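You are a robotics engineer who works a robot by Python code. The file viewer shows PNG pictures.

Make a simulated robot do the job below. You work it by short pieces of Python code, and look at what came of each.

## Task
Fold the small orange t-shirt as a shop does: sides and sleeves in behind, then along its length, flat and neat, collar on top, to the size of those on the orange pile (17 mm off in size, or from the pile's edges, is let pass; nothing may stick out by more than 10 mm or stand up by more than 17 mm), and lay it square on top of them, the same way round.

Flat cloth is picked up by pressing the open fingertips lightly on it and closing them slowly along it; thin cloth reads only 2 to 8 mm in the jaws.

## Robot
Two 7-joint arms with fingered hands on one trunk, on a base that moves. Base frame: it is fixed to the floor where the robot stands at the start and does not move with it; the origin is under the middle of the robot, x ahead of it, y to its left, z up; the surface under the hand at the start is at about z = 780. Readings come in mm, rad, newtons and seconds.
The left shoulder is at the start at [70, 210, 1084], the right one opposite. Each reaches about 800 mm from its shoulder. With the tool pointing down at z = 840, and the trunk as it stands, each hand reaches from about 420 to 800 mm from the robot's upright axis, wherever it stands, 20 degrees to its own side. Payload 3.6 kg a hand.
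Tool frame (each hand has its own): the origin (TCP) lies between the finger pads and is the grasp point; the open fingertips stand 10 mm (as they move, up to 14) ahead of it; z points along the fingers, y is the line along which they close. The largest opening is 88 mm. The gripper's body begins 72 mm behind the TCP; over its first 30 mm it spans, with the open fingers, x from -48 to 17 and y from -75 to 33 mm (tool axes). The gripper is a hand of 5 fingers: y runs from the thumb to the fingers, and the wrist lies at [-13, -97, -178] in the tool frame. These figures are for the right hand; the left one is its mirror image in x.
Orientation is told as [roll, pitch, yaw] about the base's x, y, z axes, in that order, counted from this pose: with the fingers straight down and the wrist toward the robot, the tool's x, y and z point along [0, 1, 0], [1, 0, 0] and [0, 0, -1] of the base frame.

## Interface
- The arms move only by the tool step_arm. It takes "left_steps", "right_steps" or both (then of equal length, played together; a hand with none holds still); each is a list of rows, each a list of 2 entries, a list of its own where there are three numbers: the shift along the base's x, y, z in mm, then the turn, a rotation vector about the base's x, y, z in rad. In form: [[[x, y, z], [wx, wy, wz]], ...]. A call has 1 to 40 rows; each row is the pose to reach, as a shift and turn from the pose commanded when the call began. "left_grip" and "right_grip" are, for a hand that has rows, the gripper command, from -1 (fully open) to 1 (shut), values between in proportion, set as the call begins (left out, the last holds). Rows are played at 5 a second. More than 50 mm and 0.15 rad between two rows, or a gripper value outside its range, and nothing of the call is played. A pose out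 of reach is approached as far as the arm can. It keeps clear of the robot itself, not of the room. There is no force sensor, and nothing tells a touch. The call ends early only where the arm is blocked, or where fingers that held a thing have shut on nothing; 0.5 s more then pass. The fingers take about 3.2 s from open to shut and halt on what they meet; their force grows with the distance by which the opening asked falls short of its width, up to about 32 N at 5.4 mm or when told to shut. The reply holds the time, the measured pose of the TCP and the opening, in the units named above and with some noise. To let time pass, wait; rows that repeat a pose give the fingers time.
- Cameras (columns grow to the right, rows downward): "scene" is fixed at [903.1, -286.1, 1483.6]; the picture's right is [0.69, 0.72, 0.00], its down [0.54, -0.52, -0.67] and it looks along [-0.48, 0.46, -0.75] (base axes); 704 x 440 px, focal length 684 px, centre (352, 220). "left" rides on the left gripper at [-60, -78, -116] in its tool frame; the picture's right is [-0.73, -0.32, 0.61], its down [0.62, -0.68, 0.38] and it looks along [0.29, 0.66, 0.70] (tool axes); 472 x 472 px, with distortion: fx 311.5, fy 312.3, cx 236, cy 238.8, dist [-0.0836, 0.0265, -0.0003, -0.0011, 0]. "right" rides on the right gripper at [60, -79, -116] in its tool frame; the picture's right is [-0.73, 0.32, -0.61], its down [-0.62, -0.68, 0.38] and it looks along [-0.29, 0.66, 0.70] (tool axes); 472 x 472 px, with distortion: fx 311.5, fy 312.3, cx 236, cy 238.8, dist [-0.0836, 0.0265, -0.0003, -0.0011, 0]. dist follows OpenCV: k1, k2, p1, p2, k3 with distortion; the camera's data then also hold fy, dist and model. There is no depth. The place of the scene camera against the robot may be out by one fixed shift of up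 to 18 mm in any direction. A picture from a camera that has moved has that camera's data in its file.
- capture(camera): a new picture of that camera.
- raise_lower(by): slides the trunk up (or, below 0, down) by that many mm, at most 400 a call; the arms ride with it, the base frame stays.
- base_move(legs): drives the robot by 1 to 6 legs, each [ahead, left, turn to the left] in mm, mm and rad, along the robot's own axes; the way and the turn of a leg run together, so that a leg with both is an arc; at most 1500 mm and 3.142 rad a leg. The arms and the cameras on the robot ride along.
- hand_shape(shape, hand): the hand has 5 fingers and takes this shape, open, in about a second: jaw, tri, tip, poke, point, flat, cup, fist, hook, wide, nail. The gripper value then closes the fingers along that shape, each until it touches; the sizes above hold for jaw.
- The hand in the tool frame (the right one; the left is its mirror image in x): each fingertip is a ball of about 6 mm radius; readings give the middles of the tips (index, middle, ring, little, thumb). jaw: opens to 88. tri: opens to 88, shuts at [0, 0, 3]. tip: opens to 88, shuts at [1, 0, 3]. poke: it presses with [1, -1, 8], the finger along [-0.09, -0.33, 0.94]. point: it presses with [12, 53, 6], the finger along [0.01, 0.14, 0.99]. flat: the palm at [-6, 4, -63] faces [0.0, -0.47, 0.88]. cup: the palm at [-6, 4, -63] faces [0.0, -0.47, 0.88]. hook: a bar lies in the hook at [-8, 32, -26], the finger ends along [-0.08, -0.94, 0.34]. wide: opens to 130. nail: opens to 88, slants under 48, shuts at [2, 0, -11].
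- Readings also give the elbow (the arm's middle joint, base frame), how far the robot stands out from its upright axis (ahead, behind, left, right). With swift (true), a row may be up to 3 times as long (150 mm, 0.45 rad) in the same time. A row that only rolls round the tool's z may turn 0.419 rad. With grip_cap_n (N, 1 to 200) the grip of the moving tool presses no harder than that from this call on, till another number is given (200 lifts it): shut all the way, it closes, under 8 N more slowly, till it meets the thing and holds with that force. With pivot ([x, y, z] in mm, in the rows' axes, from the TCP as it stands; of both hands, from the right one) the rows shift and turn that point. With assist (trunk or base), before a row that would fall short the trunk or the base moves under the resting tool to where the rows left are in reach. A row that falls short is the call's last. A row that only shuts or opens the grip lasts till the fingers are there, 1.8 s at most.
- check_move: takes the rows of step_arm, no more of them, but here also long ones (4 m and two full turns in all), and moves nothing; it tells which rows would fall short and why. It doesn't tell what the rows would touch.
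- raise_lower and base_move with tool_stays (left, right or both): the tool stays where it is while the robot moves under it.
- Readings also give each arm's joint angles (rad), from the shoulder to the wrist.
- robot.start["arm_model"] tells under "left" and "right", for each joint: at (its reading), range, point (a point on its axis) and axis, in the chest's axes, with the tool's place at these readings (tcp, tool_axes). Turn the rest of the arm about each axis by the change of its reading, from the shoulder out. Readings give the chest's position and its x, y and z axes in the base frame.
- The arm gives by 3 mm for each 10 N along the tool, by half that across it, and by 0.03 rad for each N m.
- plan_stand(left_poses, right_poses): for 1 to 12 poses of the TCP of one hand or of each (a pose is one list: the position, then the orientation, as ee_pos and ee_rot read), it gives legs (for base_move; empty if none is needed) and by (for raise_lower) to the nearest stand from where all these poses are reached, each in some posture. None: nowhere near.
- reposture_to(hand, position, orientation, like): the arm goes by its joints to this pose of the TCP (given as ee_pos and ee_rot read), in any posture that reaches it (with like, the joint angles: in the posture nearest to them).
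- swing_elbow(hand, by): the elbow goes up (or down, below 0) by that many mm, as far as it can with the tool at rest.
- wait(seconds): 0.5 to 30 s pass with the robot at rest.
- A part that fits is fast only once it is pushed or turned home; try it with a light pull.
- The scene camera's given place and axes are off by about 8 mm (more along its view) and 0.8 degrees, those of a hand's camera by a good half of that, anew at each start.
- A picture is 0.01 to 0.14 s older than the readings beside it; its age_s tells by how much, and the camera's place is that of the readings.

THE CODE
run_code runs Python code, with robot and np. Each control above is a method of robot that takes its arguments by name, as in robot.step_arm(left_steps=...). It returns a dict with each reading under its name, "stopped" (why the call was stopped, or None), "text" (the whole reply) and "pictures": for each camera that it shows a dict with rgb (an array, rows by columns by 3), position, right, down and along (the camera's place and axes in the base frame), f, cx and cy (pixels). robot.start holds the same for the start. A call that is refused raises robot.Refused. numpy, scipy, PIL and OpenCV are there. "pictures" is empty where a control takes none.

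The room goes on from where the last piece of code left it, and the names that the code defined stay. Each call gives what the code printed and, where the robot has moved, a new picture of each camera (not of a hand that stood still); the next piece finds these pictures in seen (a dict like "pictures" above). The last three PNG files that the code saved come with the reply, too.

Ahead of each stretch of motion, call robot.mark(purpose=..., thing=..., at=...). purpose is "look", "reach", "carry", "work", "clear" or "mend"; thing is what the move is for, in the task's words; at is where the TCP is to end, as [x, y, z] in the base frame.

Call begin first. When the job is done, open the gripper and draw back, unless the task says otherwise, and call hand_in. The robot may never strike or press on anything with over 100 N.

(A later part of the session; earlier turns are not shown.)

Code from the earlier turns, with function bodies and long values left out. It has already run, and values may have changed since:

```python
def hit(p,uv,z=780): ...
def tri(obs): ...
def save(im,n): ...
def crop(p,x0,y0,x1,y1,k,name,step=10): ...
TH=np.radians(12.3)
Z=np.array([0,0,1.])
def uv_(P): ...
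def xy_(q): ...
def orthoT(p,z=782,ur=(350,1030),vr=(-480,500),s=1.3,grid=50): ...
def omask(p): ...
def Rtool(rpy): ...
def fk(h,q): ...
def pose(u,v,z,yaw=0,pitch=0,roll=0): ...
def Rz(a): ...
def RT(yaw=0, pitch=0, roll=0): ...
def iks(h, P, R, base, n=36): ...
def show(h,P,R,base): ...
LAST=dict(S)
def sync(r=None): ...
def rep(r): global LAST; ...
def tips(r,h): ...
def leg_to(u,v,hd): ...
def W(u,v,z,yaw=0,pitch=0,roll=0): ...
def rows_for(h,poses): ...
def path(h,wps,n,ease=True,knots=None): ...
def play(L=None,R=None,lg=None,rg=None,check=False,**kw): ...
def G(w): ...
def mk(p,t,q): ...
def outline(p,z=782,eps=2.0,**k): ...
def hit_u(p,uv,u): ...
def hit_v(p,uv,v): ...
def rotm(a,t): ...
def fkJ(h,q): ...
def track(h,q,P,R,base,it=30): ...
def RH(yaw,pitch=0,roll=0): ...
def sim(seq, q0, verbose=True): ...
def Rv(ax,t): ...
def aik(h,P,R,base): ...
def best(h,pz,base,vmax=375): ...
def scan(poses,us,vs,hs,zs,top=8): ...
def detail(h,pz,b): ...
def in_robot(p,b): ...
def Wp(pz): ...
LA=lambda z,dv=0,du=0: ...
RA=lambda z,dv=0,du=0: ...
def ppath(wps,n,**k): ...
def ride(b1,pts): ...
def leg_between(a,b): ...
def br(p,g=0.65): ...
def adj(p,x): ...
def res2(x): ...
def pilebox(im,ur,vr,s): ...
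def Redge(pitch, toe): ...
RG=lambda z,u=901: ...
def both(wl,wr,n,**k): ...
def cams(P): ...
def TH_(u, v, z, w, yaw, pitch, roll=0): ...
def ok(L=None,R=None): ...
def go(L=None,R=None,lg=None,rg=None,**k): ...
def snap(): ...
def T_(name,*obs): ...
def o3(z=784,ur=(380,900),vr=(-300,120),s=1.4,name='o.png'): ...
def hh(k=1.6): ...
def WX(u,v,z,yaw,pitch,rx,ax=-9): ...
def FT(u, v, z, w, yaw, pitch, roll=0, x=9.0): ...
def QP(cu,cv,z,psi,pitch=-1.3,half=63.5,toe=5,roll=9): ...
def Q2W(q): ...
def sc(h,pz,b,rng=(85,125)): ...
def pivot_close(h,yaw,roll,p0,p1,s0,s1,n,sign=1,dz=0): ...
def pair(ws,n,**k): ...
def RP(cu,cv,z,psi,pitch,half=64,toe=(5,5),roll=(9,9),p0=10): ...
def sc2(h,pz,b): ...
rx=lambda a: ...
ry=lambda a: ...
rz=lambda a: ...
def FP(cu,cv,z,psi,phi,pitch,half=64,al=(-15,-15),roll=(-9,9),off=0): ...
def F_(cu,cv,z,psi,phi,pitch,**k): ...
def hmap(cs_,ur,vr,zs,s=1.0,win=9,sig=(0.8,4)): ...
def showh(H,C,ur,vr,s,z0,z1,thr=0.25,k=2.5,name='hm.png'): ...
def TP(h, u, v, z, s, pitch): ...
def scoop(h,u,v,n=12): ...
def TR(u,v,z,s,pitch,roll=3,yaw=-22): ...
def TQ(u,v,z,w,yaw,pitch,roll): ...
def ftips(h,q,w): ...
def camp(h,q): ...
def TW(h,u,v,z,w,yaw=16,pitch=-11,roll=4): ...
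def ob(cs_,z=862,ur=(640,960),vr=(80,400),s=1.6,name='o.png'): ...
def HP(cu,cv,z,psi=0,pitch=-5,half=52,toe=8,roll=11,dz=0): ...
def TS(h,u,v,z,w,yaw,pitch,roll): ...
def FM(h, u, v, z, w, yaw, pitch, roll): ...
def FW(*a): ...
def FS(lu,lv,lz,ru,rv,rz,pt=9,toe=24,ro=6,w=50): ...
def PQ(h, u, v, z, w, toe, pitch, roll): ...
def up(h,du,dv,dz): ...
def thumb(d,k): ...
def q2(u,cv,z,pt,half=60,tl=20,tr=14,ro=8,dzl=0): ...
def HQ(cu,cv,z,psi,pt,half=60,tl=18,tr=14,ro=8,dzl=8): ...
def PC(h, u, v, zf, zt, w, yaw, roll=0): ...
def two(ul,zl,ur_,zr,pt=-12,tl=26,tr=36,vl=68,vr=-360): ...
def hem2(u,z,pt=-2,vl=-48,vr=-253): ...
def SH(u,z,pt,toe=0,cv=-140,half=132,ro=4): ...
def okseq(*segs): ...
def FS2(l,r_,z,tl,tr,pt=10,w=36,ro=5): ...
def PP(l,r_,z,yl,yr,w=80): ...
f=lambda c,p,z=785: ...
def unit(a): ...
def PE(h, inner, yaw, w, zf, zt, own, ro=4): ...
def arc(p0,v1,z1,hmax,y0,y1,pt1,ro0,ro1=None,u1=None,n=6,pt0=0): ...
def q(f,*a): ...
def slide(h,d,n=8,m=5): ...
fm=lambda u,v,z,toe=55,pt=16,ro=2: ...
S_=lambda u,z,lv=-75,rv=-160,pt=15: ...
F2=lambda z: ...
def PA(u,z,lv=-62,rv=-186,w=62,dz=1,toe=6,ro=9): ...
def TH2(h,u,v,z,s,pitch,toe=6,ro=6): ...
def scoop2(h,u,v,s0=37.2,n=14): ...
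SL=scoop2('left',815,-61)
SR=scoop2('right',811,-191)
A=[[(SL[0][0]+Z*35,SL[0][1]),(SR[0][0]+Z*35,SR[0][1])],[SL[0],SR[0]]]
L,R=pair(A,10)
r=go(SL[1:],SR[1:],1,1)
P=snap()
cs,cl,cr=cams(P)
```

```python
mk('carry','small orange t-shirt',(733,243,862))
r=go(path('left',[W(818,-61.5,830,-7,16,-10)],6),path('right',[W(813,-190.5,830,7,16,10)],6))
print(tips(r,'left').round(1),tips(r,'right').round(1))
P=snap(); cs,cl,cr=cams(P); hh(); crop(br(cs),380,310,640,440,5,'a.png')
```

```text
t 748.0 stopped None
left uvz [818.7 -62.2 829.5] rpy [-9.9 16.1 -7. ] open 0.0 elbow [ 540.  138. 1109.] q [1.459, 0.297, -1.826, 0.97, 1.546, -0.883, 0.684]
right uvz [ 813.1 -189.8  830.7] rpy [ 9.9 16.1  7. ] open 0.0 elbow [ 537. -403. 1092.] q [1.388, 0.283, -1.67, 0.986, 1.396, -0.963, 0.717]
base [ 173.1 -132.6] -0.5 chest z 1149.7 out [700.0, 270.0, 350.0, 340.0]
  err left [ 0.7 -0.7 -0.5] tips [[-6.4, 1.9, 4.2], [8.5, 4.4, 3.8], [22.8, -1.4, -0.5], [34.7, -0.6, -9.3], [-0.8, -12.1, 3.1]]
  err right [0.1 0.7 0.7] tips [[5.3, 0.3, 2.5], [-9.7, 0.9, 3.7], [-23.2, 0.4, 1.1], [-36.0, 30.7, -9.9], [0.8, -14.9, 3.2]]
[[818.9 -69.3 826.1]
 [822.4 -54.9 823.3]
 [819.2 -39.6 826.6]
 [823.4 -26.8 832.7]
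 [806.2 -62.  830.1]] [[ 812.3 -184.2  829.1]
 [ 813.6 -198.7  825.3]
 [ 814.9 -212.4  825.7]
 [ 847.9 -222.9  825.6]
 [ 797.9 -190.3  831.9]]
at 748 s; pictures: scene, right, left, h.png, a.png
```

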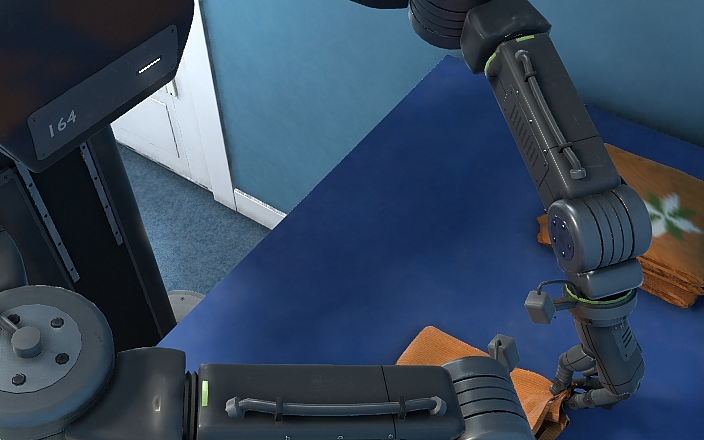

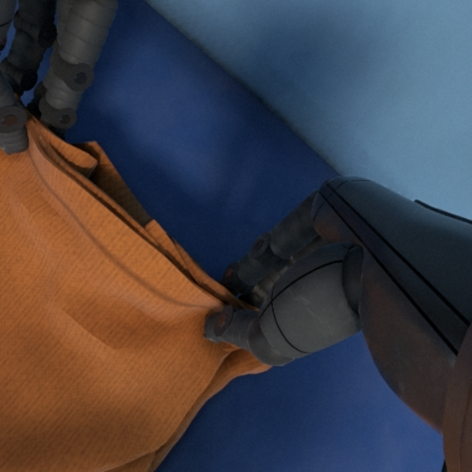

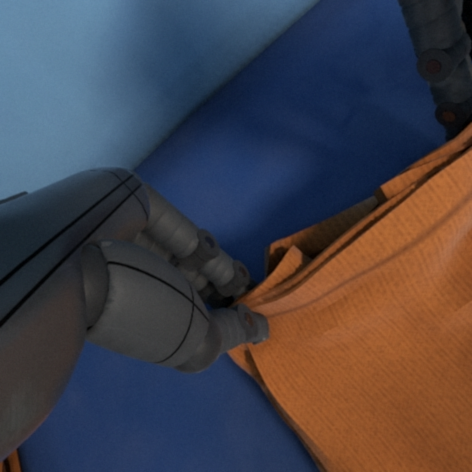

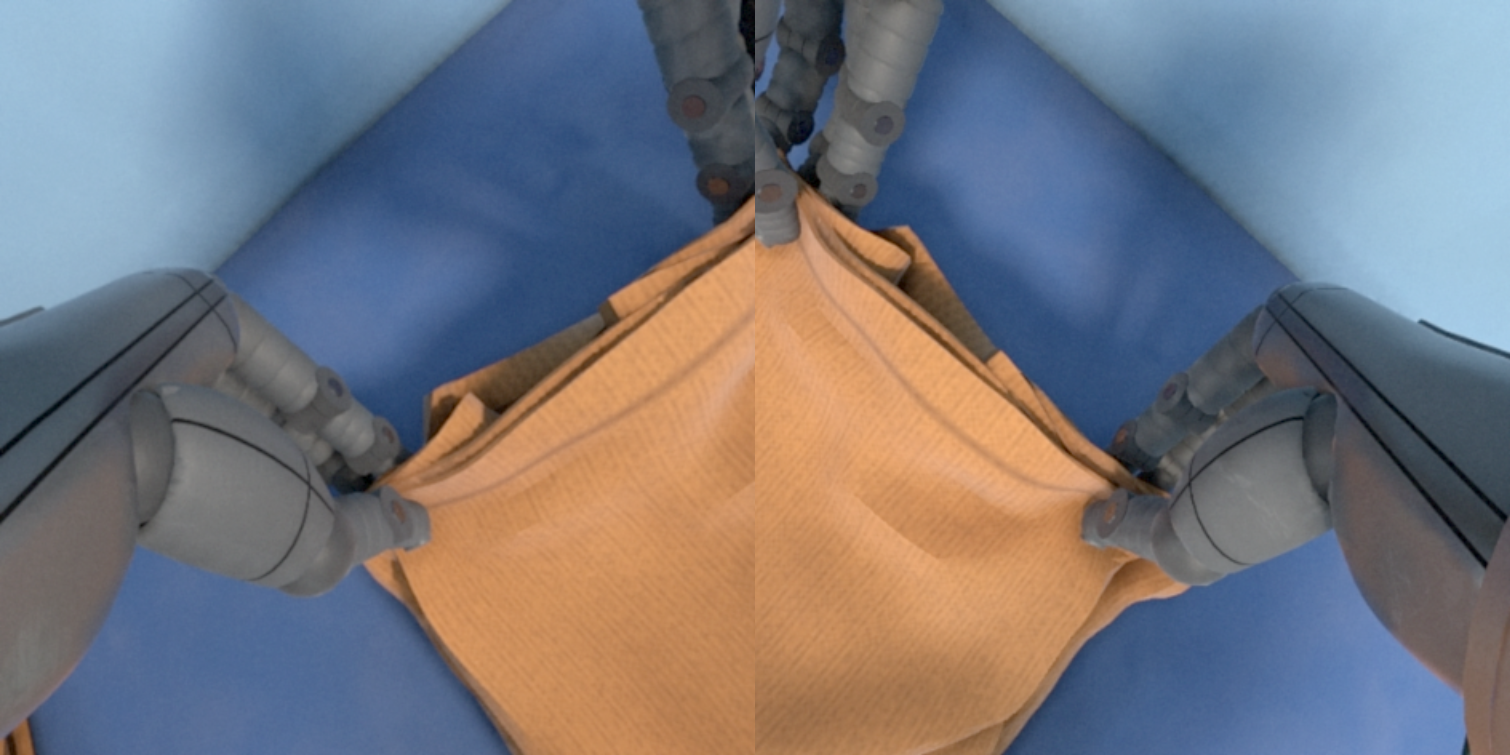

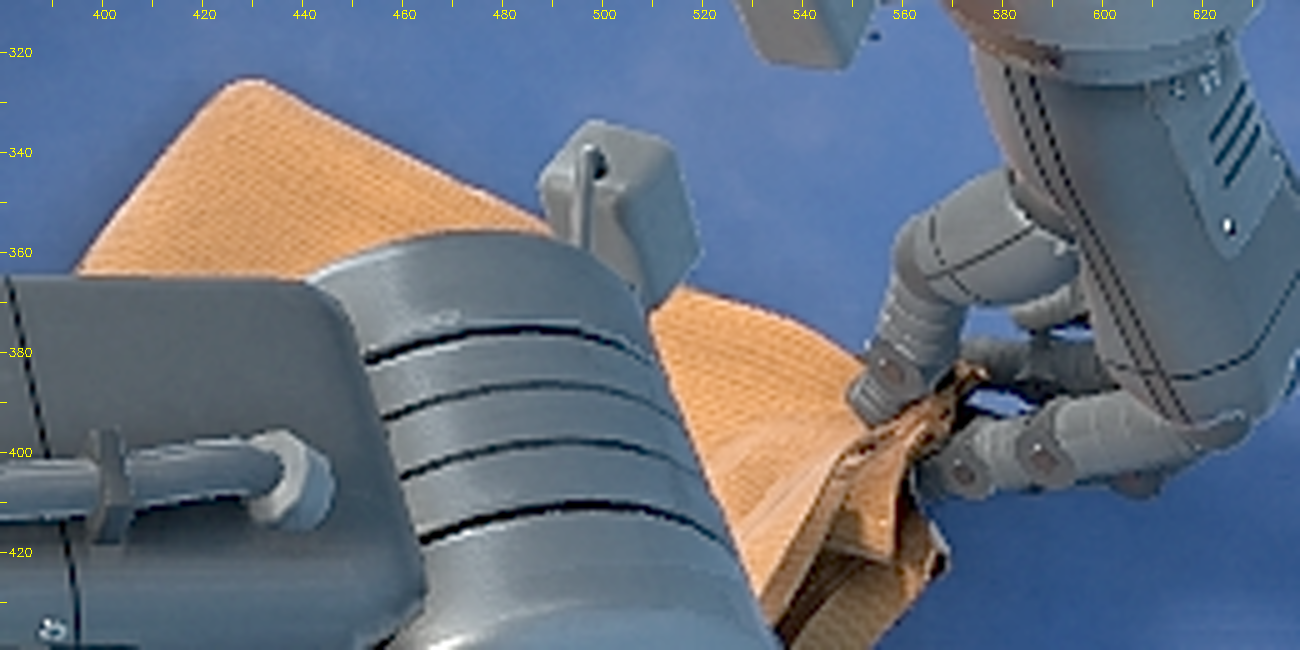

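```python
def CC(u,v,z,pt,psi=0,half=64,toe=7,ro=11,du=2):
    l=np.array([-np.sin(np.radians(psi)),np.cos(np.radians(psi))]); f=unit(psi)
    return [W(u+half*l[0]+du*f[0],v+half*l[1]+du*f[1],z,psi-toe,pt,-ro),W(u-half*l[0]-du*f[0],v-half*l[1]-du*f[1],z,psi+toe,pt,ro)]
r=go(*pair([CC(785,-126,890,11),CC(735,-126,950,5,du=1),CC(700,-126,1005,0,du=0)],14))
print(tips(r,'left').round(1),tips(r,'right').round(1))
P=snap(); cs,cl,cr=cams(P); hh(); crop(br(cs),340,170,600,440,4,'a.png')
```

```text
t 755.4 stopped None
left uvz [ 700.6  -62.4 1004.4] rpy [-10.8   0.   -6.8] open 0.0 elbow [ 482.  256. 1217.] q [1.878, 0.716, -1.843, 1.986, 1.171, -1.028, 1.379]
right uvz [ 700.4 -189.2 1004.9] rpy [11.2  0.1  6.8] open 0.0 elbow [ 492. -517. 1182.] q [1.709, 0.688, -1.639, 1.967, 1.114, -1.154, 1.344]
base [ 173.1 -132.6] -0.5 chest z 1148.8 out [570.0, 270.0, 460.0, 440.0]
  err left [ 0.6 -0.4 -0.6] tips [[-6.1, 3.3, 4.3], [9.3, 4.3, 5.1], [22.8, -1.4, -0.5], [34.7, -0.6, -9.3], [-0.8, -12.1, 3.1]]
  err right [ 0.4  0.8 -0.1] tips [[6.5, 2.0, 3.5], [-10.4, 1.4, 4.1], [-23.2, 0.4, 1.1], [-36.0, 30.7, -9.9], [0.9, -13.4, 2.4]]
[[ 703.1  -69.5 1001.3]
 [ 705.8  -54.8  997.6]
 [ 701.9  -39.9 1000.6]
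 [ 704.2  -26.7 1007. ]
 [ 688.4  -62.3 1001.5]] [[ 701.5 -182.  1002.7]
 [ 702.9 -198.4  998.9]
 [ 703.4 -211.6  999.3]
 [ 735.2 -222.6 1007.6]
 [ 686.9 -189.5 1002.7]]
at 755 s; pictures: scene, right, left, h.png, a.png
```

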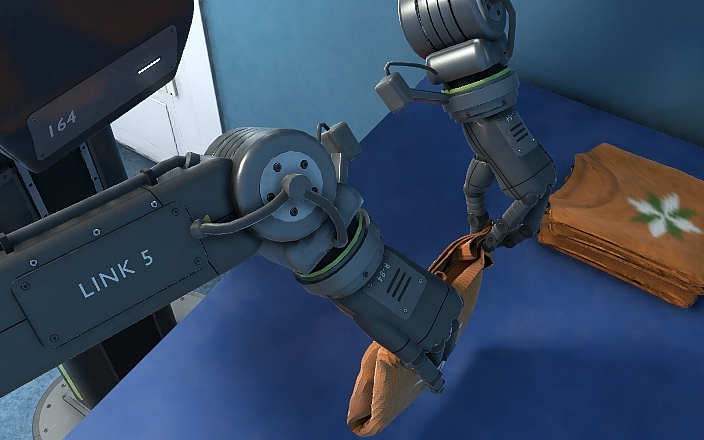

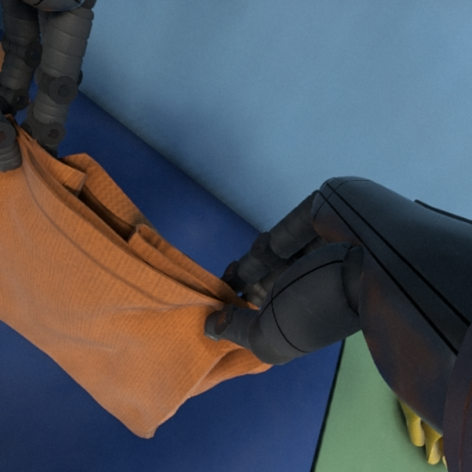

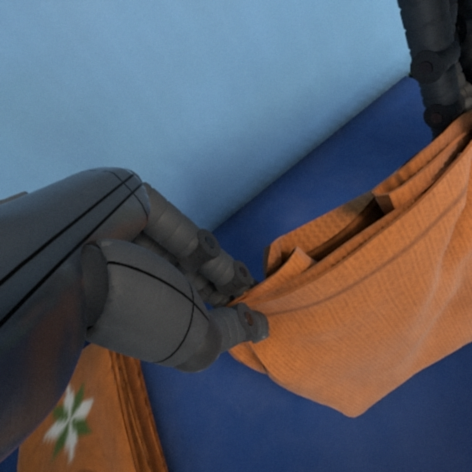

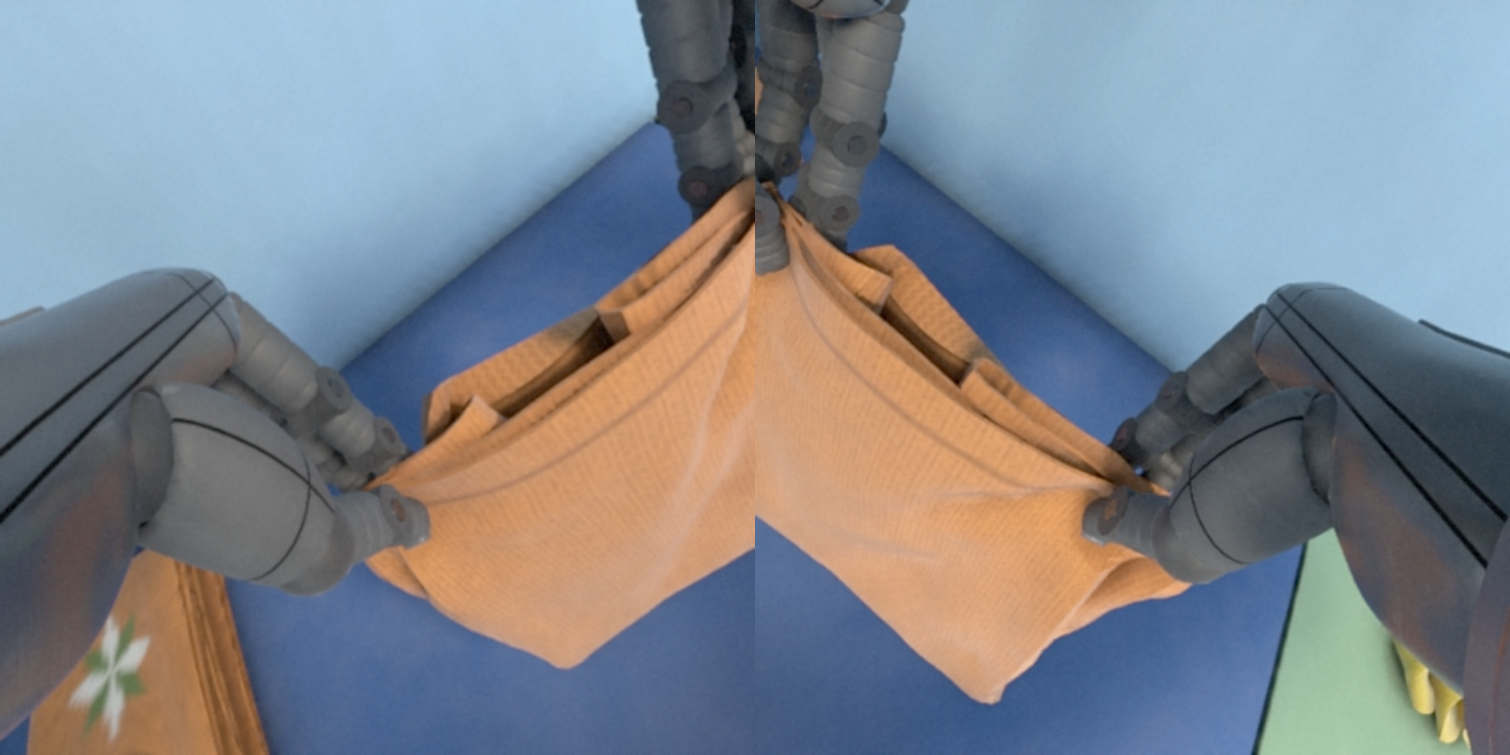

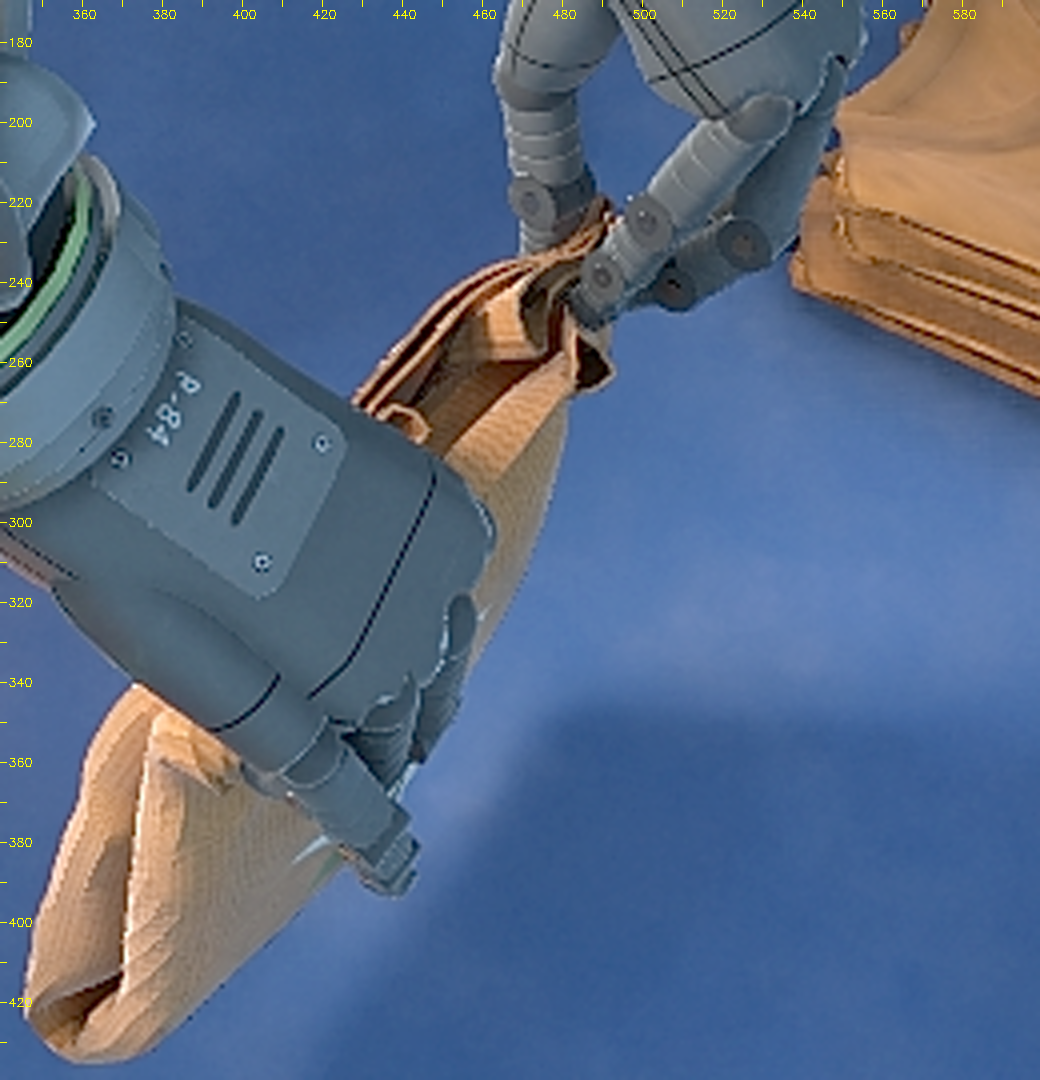

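```python
T_('R bottom',(cs,(355,430)),(cr,(148,437)))
for z in (810,820,830): print(z,uv_(hit(cl,np.array([[355,417.]]),z)).round(0),uv_(hit(cr,np.array([[148,437.],[0,322]]),z)).round(0),uv_(hit(cs,np.array([[362,435.]]),z)).round(0))
T_('L collar tip',(cl,(268,247)),(cr,(85,154)),(cs,(488,265)))
b=LAST['robot x, y, heading']; b0=uv_([b[0],b[1],0]); h0=b[2]-TH
corn=[b0+Rz(h0)@np.array(c) for c in ([270,-230,0],[270,230,0],[-270,230,0])]
ride((305,-133,27),[uv_(LAST['left_elbow']),uv_(LAST['left_ee_pos']),uv_(LAST['right_ee_pos'])]+corn)
for cz in (1084,1148):
    B=(305,-133,27,cz); print('chest',cz)
    for nm,a_ in [('hang',(905,243,1050,-15)),('touch',(905,243,1020,-18)),('mid',(810,243,965,-20)),('end',(730,243,865,-25)),('end5',(730,243,865,-8)),('out',(675,243,868,-10)),('out2',(675,243,868,5))]:
        q_=CC(*a_,du=0); q2=[(uv_(p),Rz(-TH)@R_) for p,R_ in q_]
        print('  ',nm,'L',sc2('left',q2[0],B),'| R',sc2('right',q2[1],B))
```

```text
R bottom [ 654.6 -219.6  836.4] [[-3.0, -0.1], [0.2, -4.1]]
810 [[660. -55. 810.]] [[ 655. -227.  810.]
 [ 660.  -60.  810.]] [[ 659. -208.  810.]]
820 [[659. -56. 820.]] [[ 654. -224.  820.]
 [ 659.  -63.  820.]] [[ 662. -212.  820.]]
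830 [[658. -57. 830.]] [[ 653. -222.  830.]
 [ 657.  -66.  830.]] [[ 664. -216.  830.]]
L collar tip [ 712.8  -88.5 1008. ] [[0.5, 1.6], [4.0, 4.2], [1.6, -2.6]]
0.0 [ 173. -133.] 0 [[482.0, 256.0], [701.0, -62.0], [700.0, -189.0], [441.0, -365.0], [445.0, 95.0], [-95.0, 100.0]]
0.2 [ 199. -138.] 5 [[469.0, 279.0], [718.0, -17.0], [729.0, -144.0], [488.0, -343.0], [448.0, 115.0], [-90.0, 68.0]]
0.4 [ 226. -140.] 11 [[454.0, 300.0], [730.0, 29.0], [754.0, -95.0], [533.0, -317.0], [449.0, 135.0], [-82.0, 37.0]]
0.6 [ 252. -140.] 16 [[438.0, 320.0], [738.0, 77.0], [774.0, -45.0], [575.0, -287.0], [448.0, 155.0], [-71.0, 6.0]]
0.8 [ 279. -138.] 22 [[419.0, 338.0], [742.0, 125.0], [789.0, 7.0], [614.0, -253.0], [446.0, 175.0], [-57.0, -23.0]]
1.0 [ 305. -133.] 27 [[399.0, 354.0], [740.0, 173.0], [799.0, 60.0], [650.0, -215.0], [441.0, 195.0], [-40.0, -51.0]]
chest 1084
   hang L m0.50@100 ok(5, 140) d588 E[497, 282, 1150] | R m0.38@135 ok(100, 155) d523 E[692, -160, 1242]
   touch L m0.62@95 ok(0, 140) d577 E[483, 304, 1127] | R m0.36@130 ok(95, 155) d512 E[707, -163, 1220]
   mid L m0.86@95 ok(25, 130) d489 E[374, 374, 1104] | R m0.28@145 ok(125, 165) d453 E[667, -133, 1250]
   end L m0.79@70 ok(15, 120) d432 E[284, 367, 961] | R m0.08@145 ok(145, 150) d432 E[648, -71, 1195]
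   end5 L m0.79@95 ok(40, 125) d451 E[328, 387, 1069] | R m0.25@135 ok(120, 160) d441 E[684, -108, 1194]
   out L m0.67@85 ok(40, 115) d407 E[264, 389, 1032] | R m0.15@140 ok(130, 150) d423 E[650, -83, 1212]
   out2 L m0.60@100 ok(60, 120) d432 E[313, 390, 1101] | R m0.29@130 ok(115, 160) d437 E[687, -113, 1197]
chest 1148
   hang L m0.61@95 ok(-5, 140) d580 E[490, 299, 1177] | R m0.40@130 ok(95, 155) d514 E[712, -159, 1270]
   touch L m0.69@90 ok(-20, 140) d572 E[480, 310, 1151] | R m0.38@130 ok(90, 150) d507 E[717, -155, 1254]
   mid L m0.90@90 ok(15, 130) d492 E[375, 373, 1120] | R m0.26@140 ok(120, 155) d457 E[688, -120, 1268]
   end L m0.88@75 ok(5, 125) d452 E[286, 361, 1013] | R m0.07@0 ok(-5, 0) d451 E[501, -150, 877]
   end5 L m0.87@95 ok(30, 130) d464 E[334, 382, 1098] | R m0.23@130 ok(115, 150) d454 E[695, -97, 1203]
   out L m0.74@85 ok(30, 120) d422 E[267, 381, 1063] | R m0.12@135 ok(130, 140) d437 E[662, -68, 1221]
   out2 L m0.69@100 ok(55, 125) d442 E[320, 388, 1130] | R m0.28@125 ok(110, 150) d446 E[697, -102, 1208]
at 755 s; pictures: none, as the robot has not moved
```

```python
r=go(*pair([CC(712,-126,1056,-10,du=0)],6))
r=robot.base_move(legs=[leg_to(302,-133,27)]); rep(r); sync(r)
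P=snap(); cs,cl,cr=cams(P); hh()
```

```text
t 758.3 stopped None
left uvz [ 712.2  -62.5 1056. ] rpy [-11.1  -9.9  -6.8] open 0.0 elbow [ 471.  266. 1228.] q [1.927, 0.754, -1.785, 2.04, 1.056, -1.042, 1.426]
right uvz [ 712.3 -189.5 1056.2] rpy [ 11.  -10.    6.9] open 0.0 elbow [ 486. -523. 1195.] q [1.759, 0.716, -1.588, 2.021, 1.005, -1.168, 1.381]
base [ 173.1 -132.6] -0.5 chest z 1148.8 out [580.0, 270.0, 470.0, 450.0]
  err left [ 0.2 -0.5  0. ] tips [[-6.1, 3.3, 4.3], [9.3, 4.3, 5.1], [23.7, -0.9, 1.1], [34.7, -0.6, -9.3], [-0.5, -10.3, 3.0]]
  err right [0.3 0.5 0.2] tips [[6.0, 2.9, 4.0], [-9.3, 2.0, 4.4], [-23.2, 0.4, 1.1], [-36.0, 30.7, -9.9], [0.9, -13.4, 2.4]]
t 760.8 stopped None
left uvz [ 745.7  180.3 1056.3] rpy [-11.1  -9.9  20.7] open 0.0 elbow [ 380.  360. 1228.] q [1.927, 0.754, -1.785, 2.04, 1.056, -1.042, 1.426]
right uvz [ 804.5   67.7 1056.3] rpy [ 11.  -10.   34.4] open 0.0 elbow [ 758. -333. 1195.] q [1.759, 0.716, -1.588, 2.023, 1.005, -1.168, 1.381]
base [ 300.5 -133.1] 27.58 chest z 1148.8 out [580.0, 270.0, 470.0, 450.0]
at 761 s; pictures: scene, right, left, h.png
```

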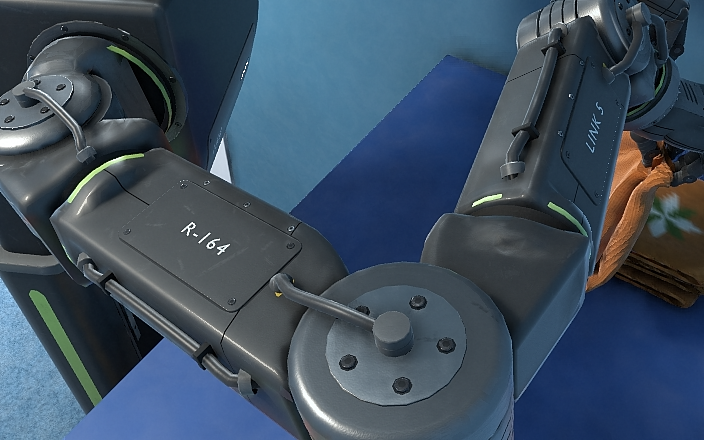

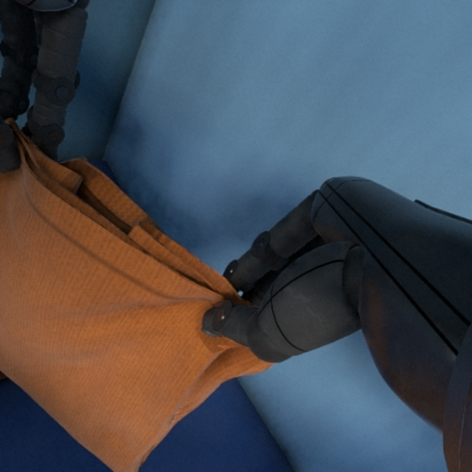

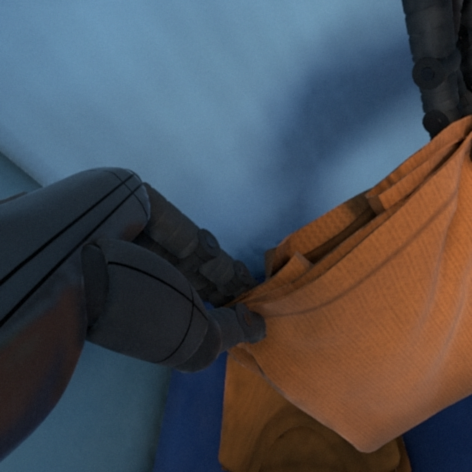

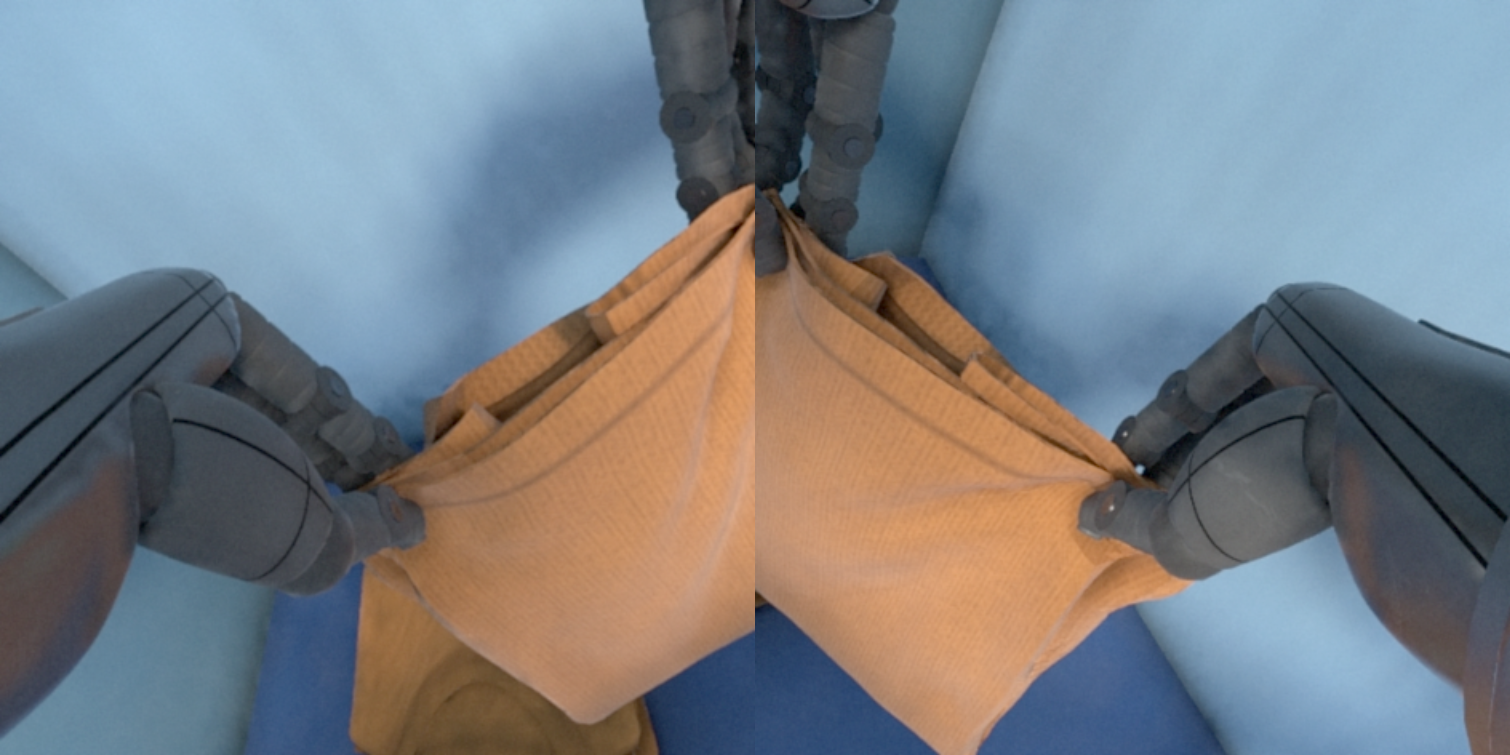

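```python
L,R=pair([CC(860,205,1058,-10,12,du=0),CC(920,247,1050,-10,0,du=0)],15)
r=go(L,R)
P=snap(); cs,cl,cr=cams(P); hh(); print(tips(r,'left').round(1),tips(r,'right').round(1))
```

```text
left hand would fall short: row 15 (row 15: the arm is stretched; short by 8.0 mm and 0.017 rad; no clear posture reaches the last pose from here; it does with the base 100.0 mm ahead and 0.0 to the left; it does with the tool turned by [0.384, -0.332, 0.14] rad about the base axes; with assist the robot looks for a place from which the rows are in reach)
left fingertips at the last pose, as now bent (base frame): [[837.0, 494.0, 1047.0], [838.0, 509.0, 1044.0], [832.0, 524.0, 1044.0], [829.0, 536.0, 1053.0], [823.0, 499.0, 1045.0]]
right fingertips at the last pose, as now bent (base frame): [[861.0, 382.0, 1048.0], [865.0, 367.0, 1043.0], [867.0, 354.0, 1044.0], [900.0, 349.0, 1058.0], [847.0, 374.0, 1045.0]]
Traceback (most recent call last):
  File "code360", line 2, in <module>
    r=go(L,R)
  File "code74", line 11, in go
    if not ok(L,R): raise RuntimeError('not in reach')
                    ^^^^^^^^^^^^^^^^^^^^^^^^^^^^^^^^^^
RuntimeError: not in reach
at 762 s; pictures: scene
```

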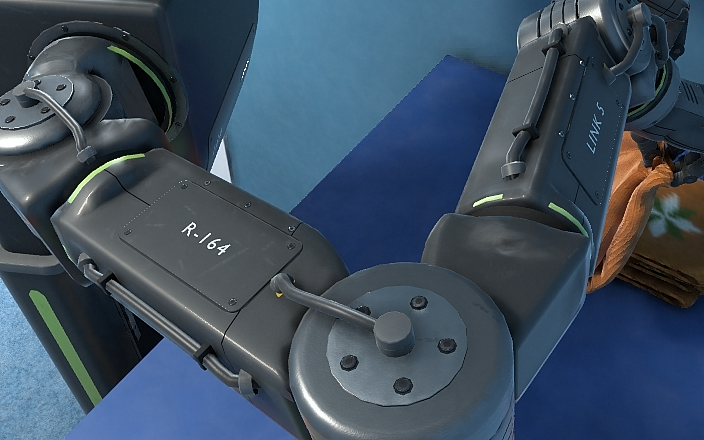

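```python
def CP(u,v,z,pt,psi=0,half=64,rl=9,rr=13):
    l=np.array([-np.sin(np.radians(psi)),np.cos(np.radians(psi))])
    return [W(u+half*l[0],v+half*l[1],z,psi-6,pt,-rl),W(u-half*l[0],v-half*l[1],z,psi+8,pt,rr)]
for a_ in [(918,247,1048,-13),(916,247,1048,-15),(914,247,1048,-17)]:
    L,R=pair([CP(860,205,1058,-11,12),CP(*a_)],15)
    if q(ok,L,R)[0]: print(a_); break
r=go(L,R)
P=snap(); cs,cl,cr=cams(P); hh(); print(tips(r,'left').round(1),tips(r,'right').round(1))
```

```text
(918, 247, 1048, -13)
t 766.3 stopped None
left uvz [ 918.6  311.1 1047.6] rpy [ -9.1 -13.3  -5.8] open 0.0 elbow [ 508.  273. 1166.] q [1.614, 0.271, -1.421, 0.543, 1.918, -0.909, -0.414]
right uvz [ 917.9  183.6 1047.9] rpy [ 13.1 -12.9   8.2] open 0.0 elbow [ 744. -179. 1185.] q [1.695, 0.209, -1.618, 1.243, 0.845, -1.244, 1.559]
base [ 300.6 -133.1] 27.58 chest z 1148.6 out [790.0, 270.0, 330.0, 310.0]
  err left [ 0.6  0.1 -0.4] tips [[-6.1, 3.3, 4.3], [9.3, 4.5, 5.0], [22.9, -0.3, 0.9], [34.7, -0.6, -9.3], [-1.5, -11.3, 3.7]]
  err right [-0.1  0.6 -0.1] tips [[6.0, 2.9, 4.0], [-9.8, 0.1, 5.3], [-23.0, -1.5, 1.0], [-36.0, 30.7, -9.9], [2.2, -13.6, 2.6]]
[[ 921.8  304.  1045.2]
 [ 925.2  318.8 1042.4]
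 [ 921.6  333.3 1043.1]
 [ 920.7  346.8 1051.1]
 [ 908.2  310.  1041.7]] [[ 920.3  190.7 1046.1]
 [ 920.8  175.6 1040.7]
 [ 921.   161.6 1041.5]
 [ 952.5  150.9 1056.2]
 [ 904.8  184.5 1042.9]]
at 766 s; pictures: scene, right, left, h.png
```

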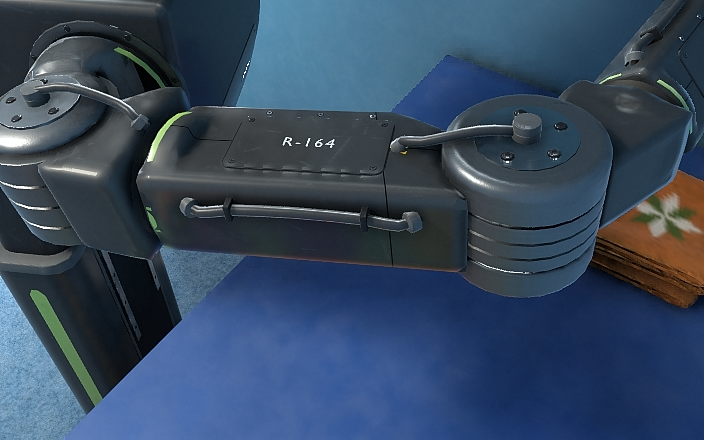

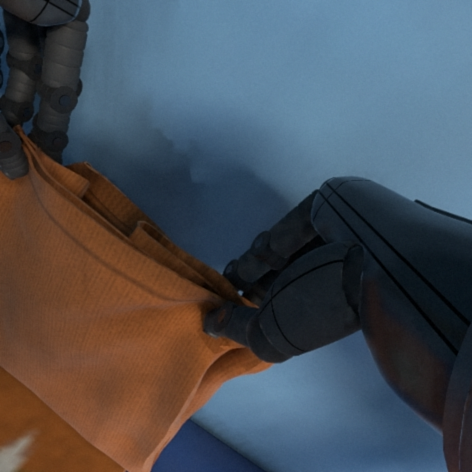

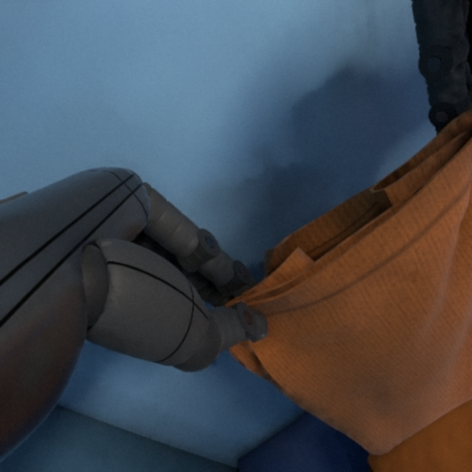

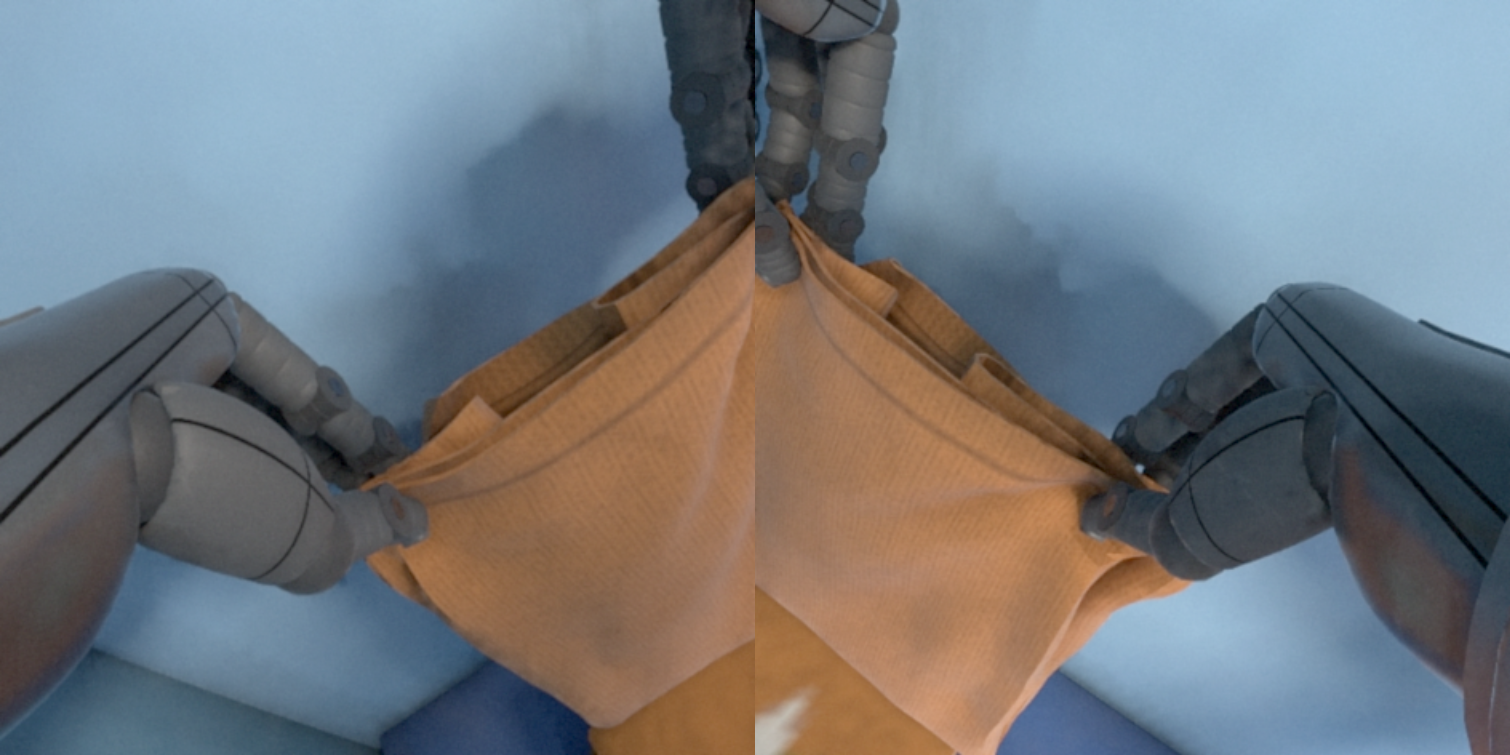

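```python
for z in (858,866,874):
    print(z,'L',uv_(hit(cl,np.array([[380,455.],[470,400]]),z)).round(0).tolist(),'R',uv_(hit(cr,np.array([[135,478.],[0,366],[60,413]]),z)).round(0).tolist())
print('pile left edge',uv_(hit(cl,np.array([[368,458.],[372,471]]),836)).round(0).tolist())
ob([cl,cr],866,(800,980),(120,370),3.0)
```

```text
858 L [[889.0, 317.0, 858.0], [886.0, 238.0, 858.0]] R [[884.0, 152.0, 858.0], [890.0, 293.0, 858.0], [889.0, 231.0, 858.0]]
866 L [[887.0, 316.0, 866.0], [884.0, 239.0, 866.0]] R [[881.0, 154.0, 866.0], [888.0, 291.0, 866.0], [887.0, 231.0, 866.0]]
874 L [[885.0, 315.0, 874.0], [882.0, 241.0, 874.0]] R [[879.0, 155.0, 874.0], [886.0, 289.0, 874.0], [885.0, 230.0, 874.0]]
pile left edge [[897.0, 329.0, 836.0], [888.0, 332.0, 836.0]]
at 766 s; pictures: o.png
```

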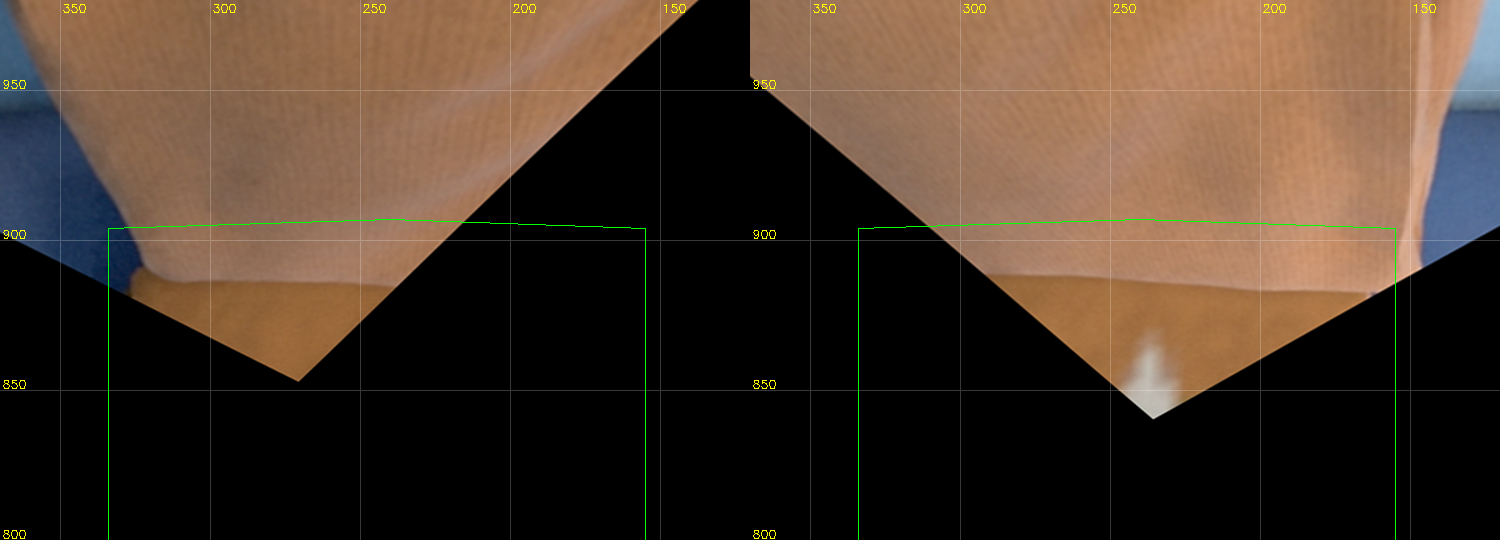

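```python
A=[CP(925,250,1036,-24),CP(925,250,1015,-25)]
B=[CP(895,250,1014,-25),CP(847,250,1002,-24),CP(800,250,971,-21),CP(775,250,942,-18)]
Cc=[CP(748,250,893,-16),CP(736,250,868,-15)]
print(okseq((A,6),(B,14),(Cc,8)))
```

```text
True
at 767 s; pictures: scene
```

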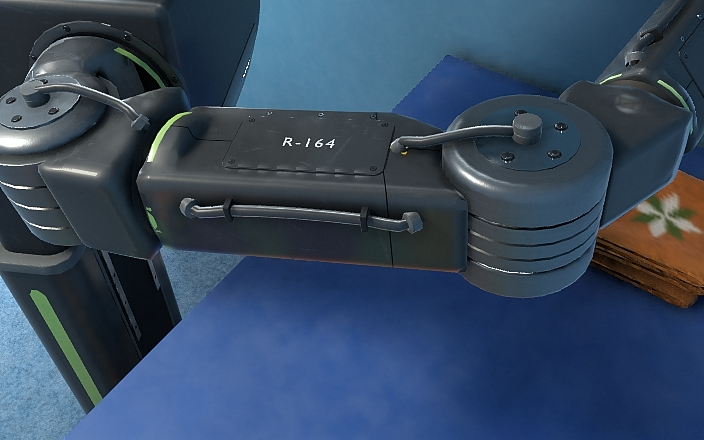

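```python
r=go(*pair(A,7))
r=go(*pair(B,16))
P=snap(); cs,cl,cr=cams(P); hh(); ob([cs,cl,cr],858,(680,980),(110,370),1.9)
```

```text
t 769.3 stopped None
left uvz [ 924.9  314.6 1014.6] rpy [ -8.9 -24.9  -5.8] open 0.0 elbow [ 479.  306. 1127.] q [1.478, 0.41, -1.389, 0.782, 1.969, -0.623, -0.485]
right uvz [ 924.9  187.3 1014.8] rpy [ 13.  -24.9   8.2] open 0.0 elbow [ 746. -179. 1166.] q [1.644, 0.213, -1.74, 1.332, 0.557, -1.215, 1.772]
base [ 300.6 -133.1] 27.58 chest z 1148.2 out [800.0, 270.0, 370.0, 320.0]
  err left [-0.1  0.6 -0.4] tips [[-6.2, 3.7, 4.1], [9.3, 4.5, 5.0], [22.9, -0.3, 0.9], [34.7, -0.6, -9.3], [-1.5, -11.3, 3.7]]
  err right [-0.1  1.3 -0.2] tips [[6.0, 2.9, 4.0], [-9.9, 1.7, 4.9], [-23.0, -1.5, 1.0], [-36.0, 30.7, -9.9], [2.0, -14.0, 2.2]]
t 773.7 stopped None
left uvz [775.2 314.3 941.9] rpy [ -9.  -18.3  -5.9] open 0.0 elbow [ 342.  383. 1127.] q [1.477, 0.925, -1.655, 1.555, 1.7, -0.44, -0.042]
right uvz [774.9 185.8 942.2] rpy [ 13.  -18.2   7.9] open 0.0 elbow [ 715. -133. 1216.] q [1.838, 0.023, -2.096, 1.679, 0.791, -1.342, 2.318]
base [ 300.6 -133.1] 27.58 chest z 1148.7 out [670.0, 270.0, 510.0, 270.0]
  err left [ 0.2  0.3 -0.1] tips [[-6.2, 3.7, 4.1], [9.3, 4.5, 5.0], [22.9, -0.3, 0.9], [34.7, -0.6, -9.3], [-0.7, -10.6, 3.0]]
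  err right [-0.1 -0.2  0.2] tips [[6.0, 2.9, 4.0], [-9.9, 1.7, 4.9], [-23.0, -1.5, 1.0], [-36.0, 30.7, -9.9], [1.5, -12.9, 3.0]]
at 774 s; pictures: scene, right, left, h.png, o.png
```

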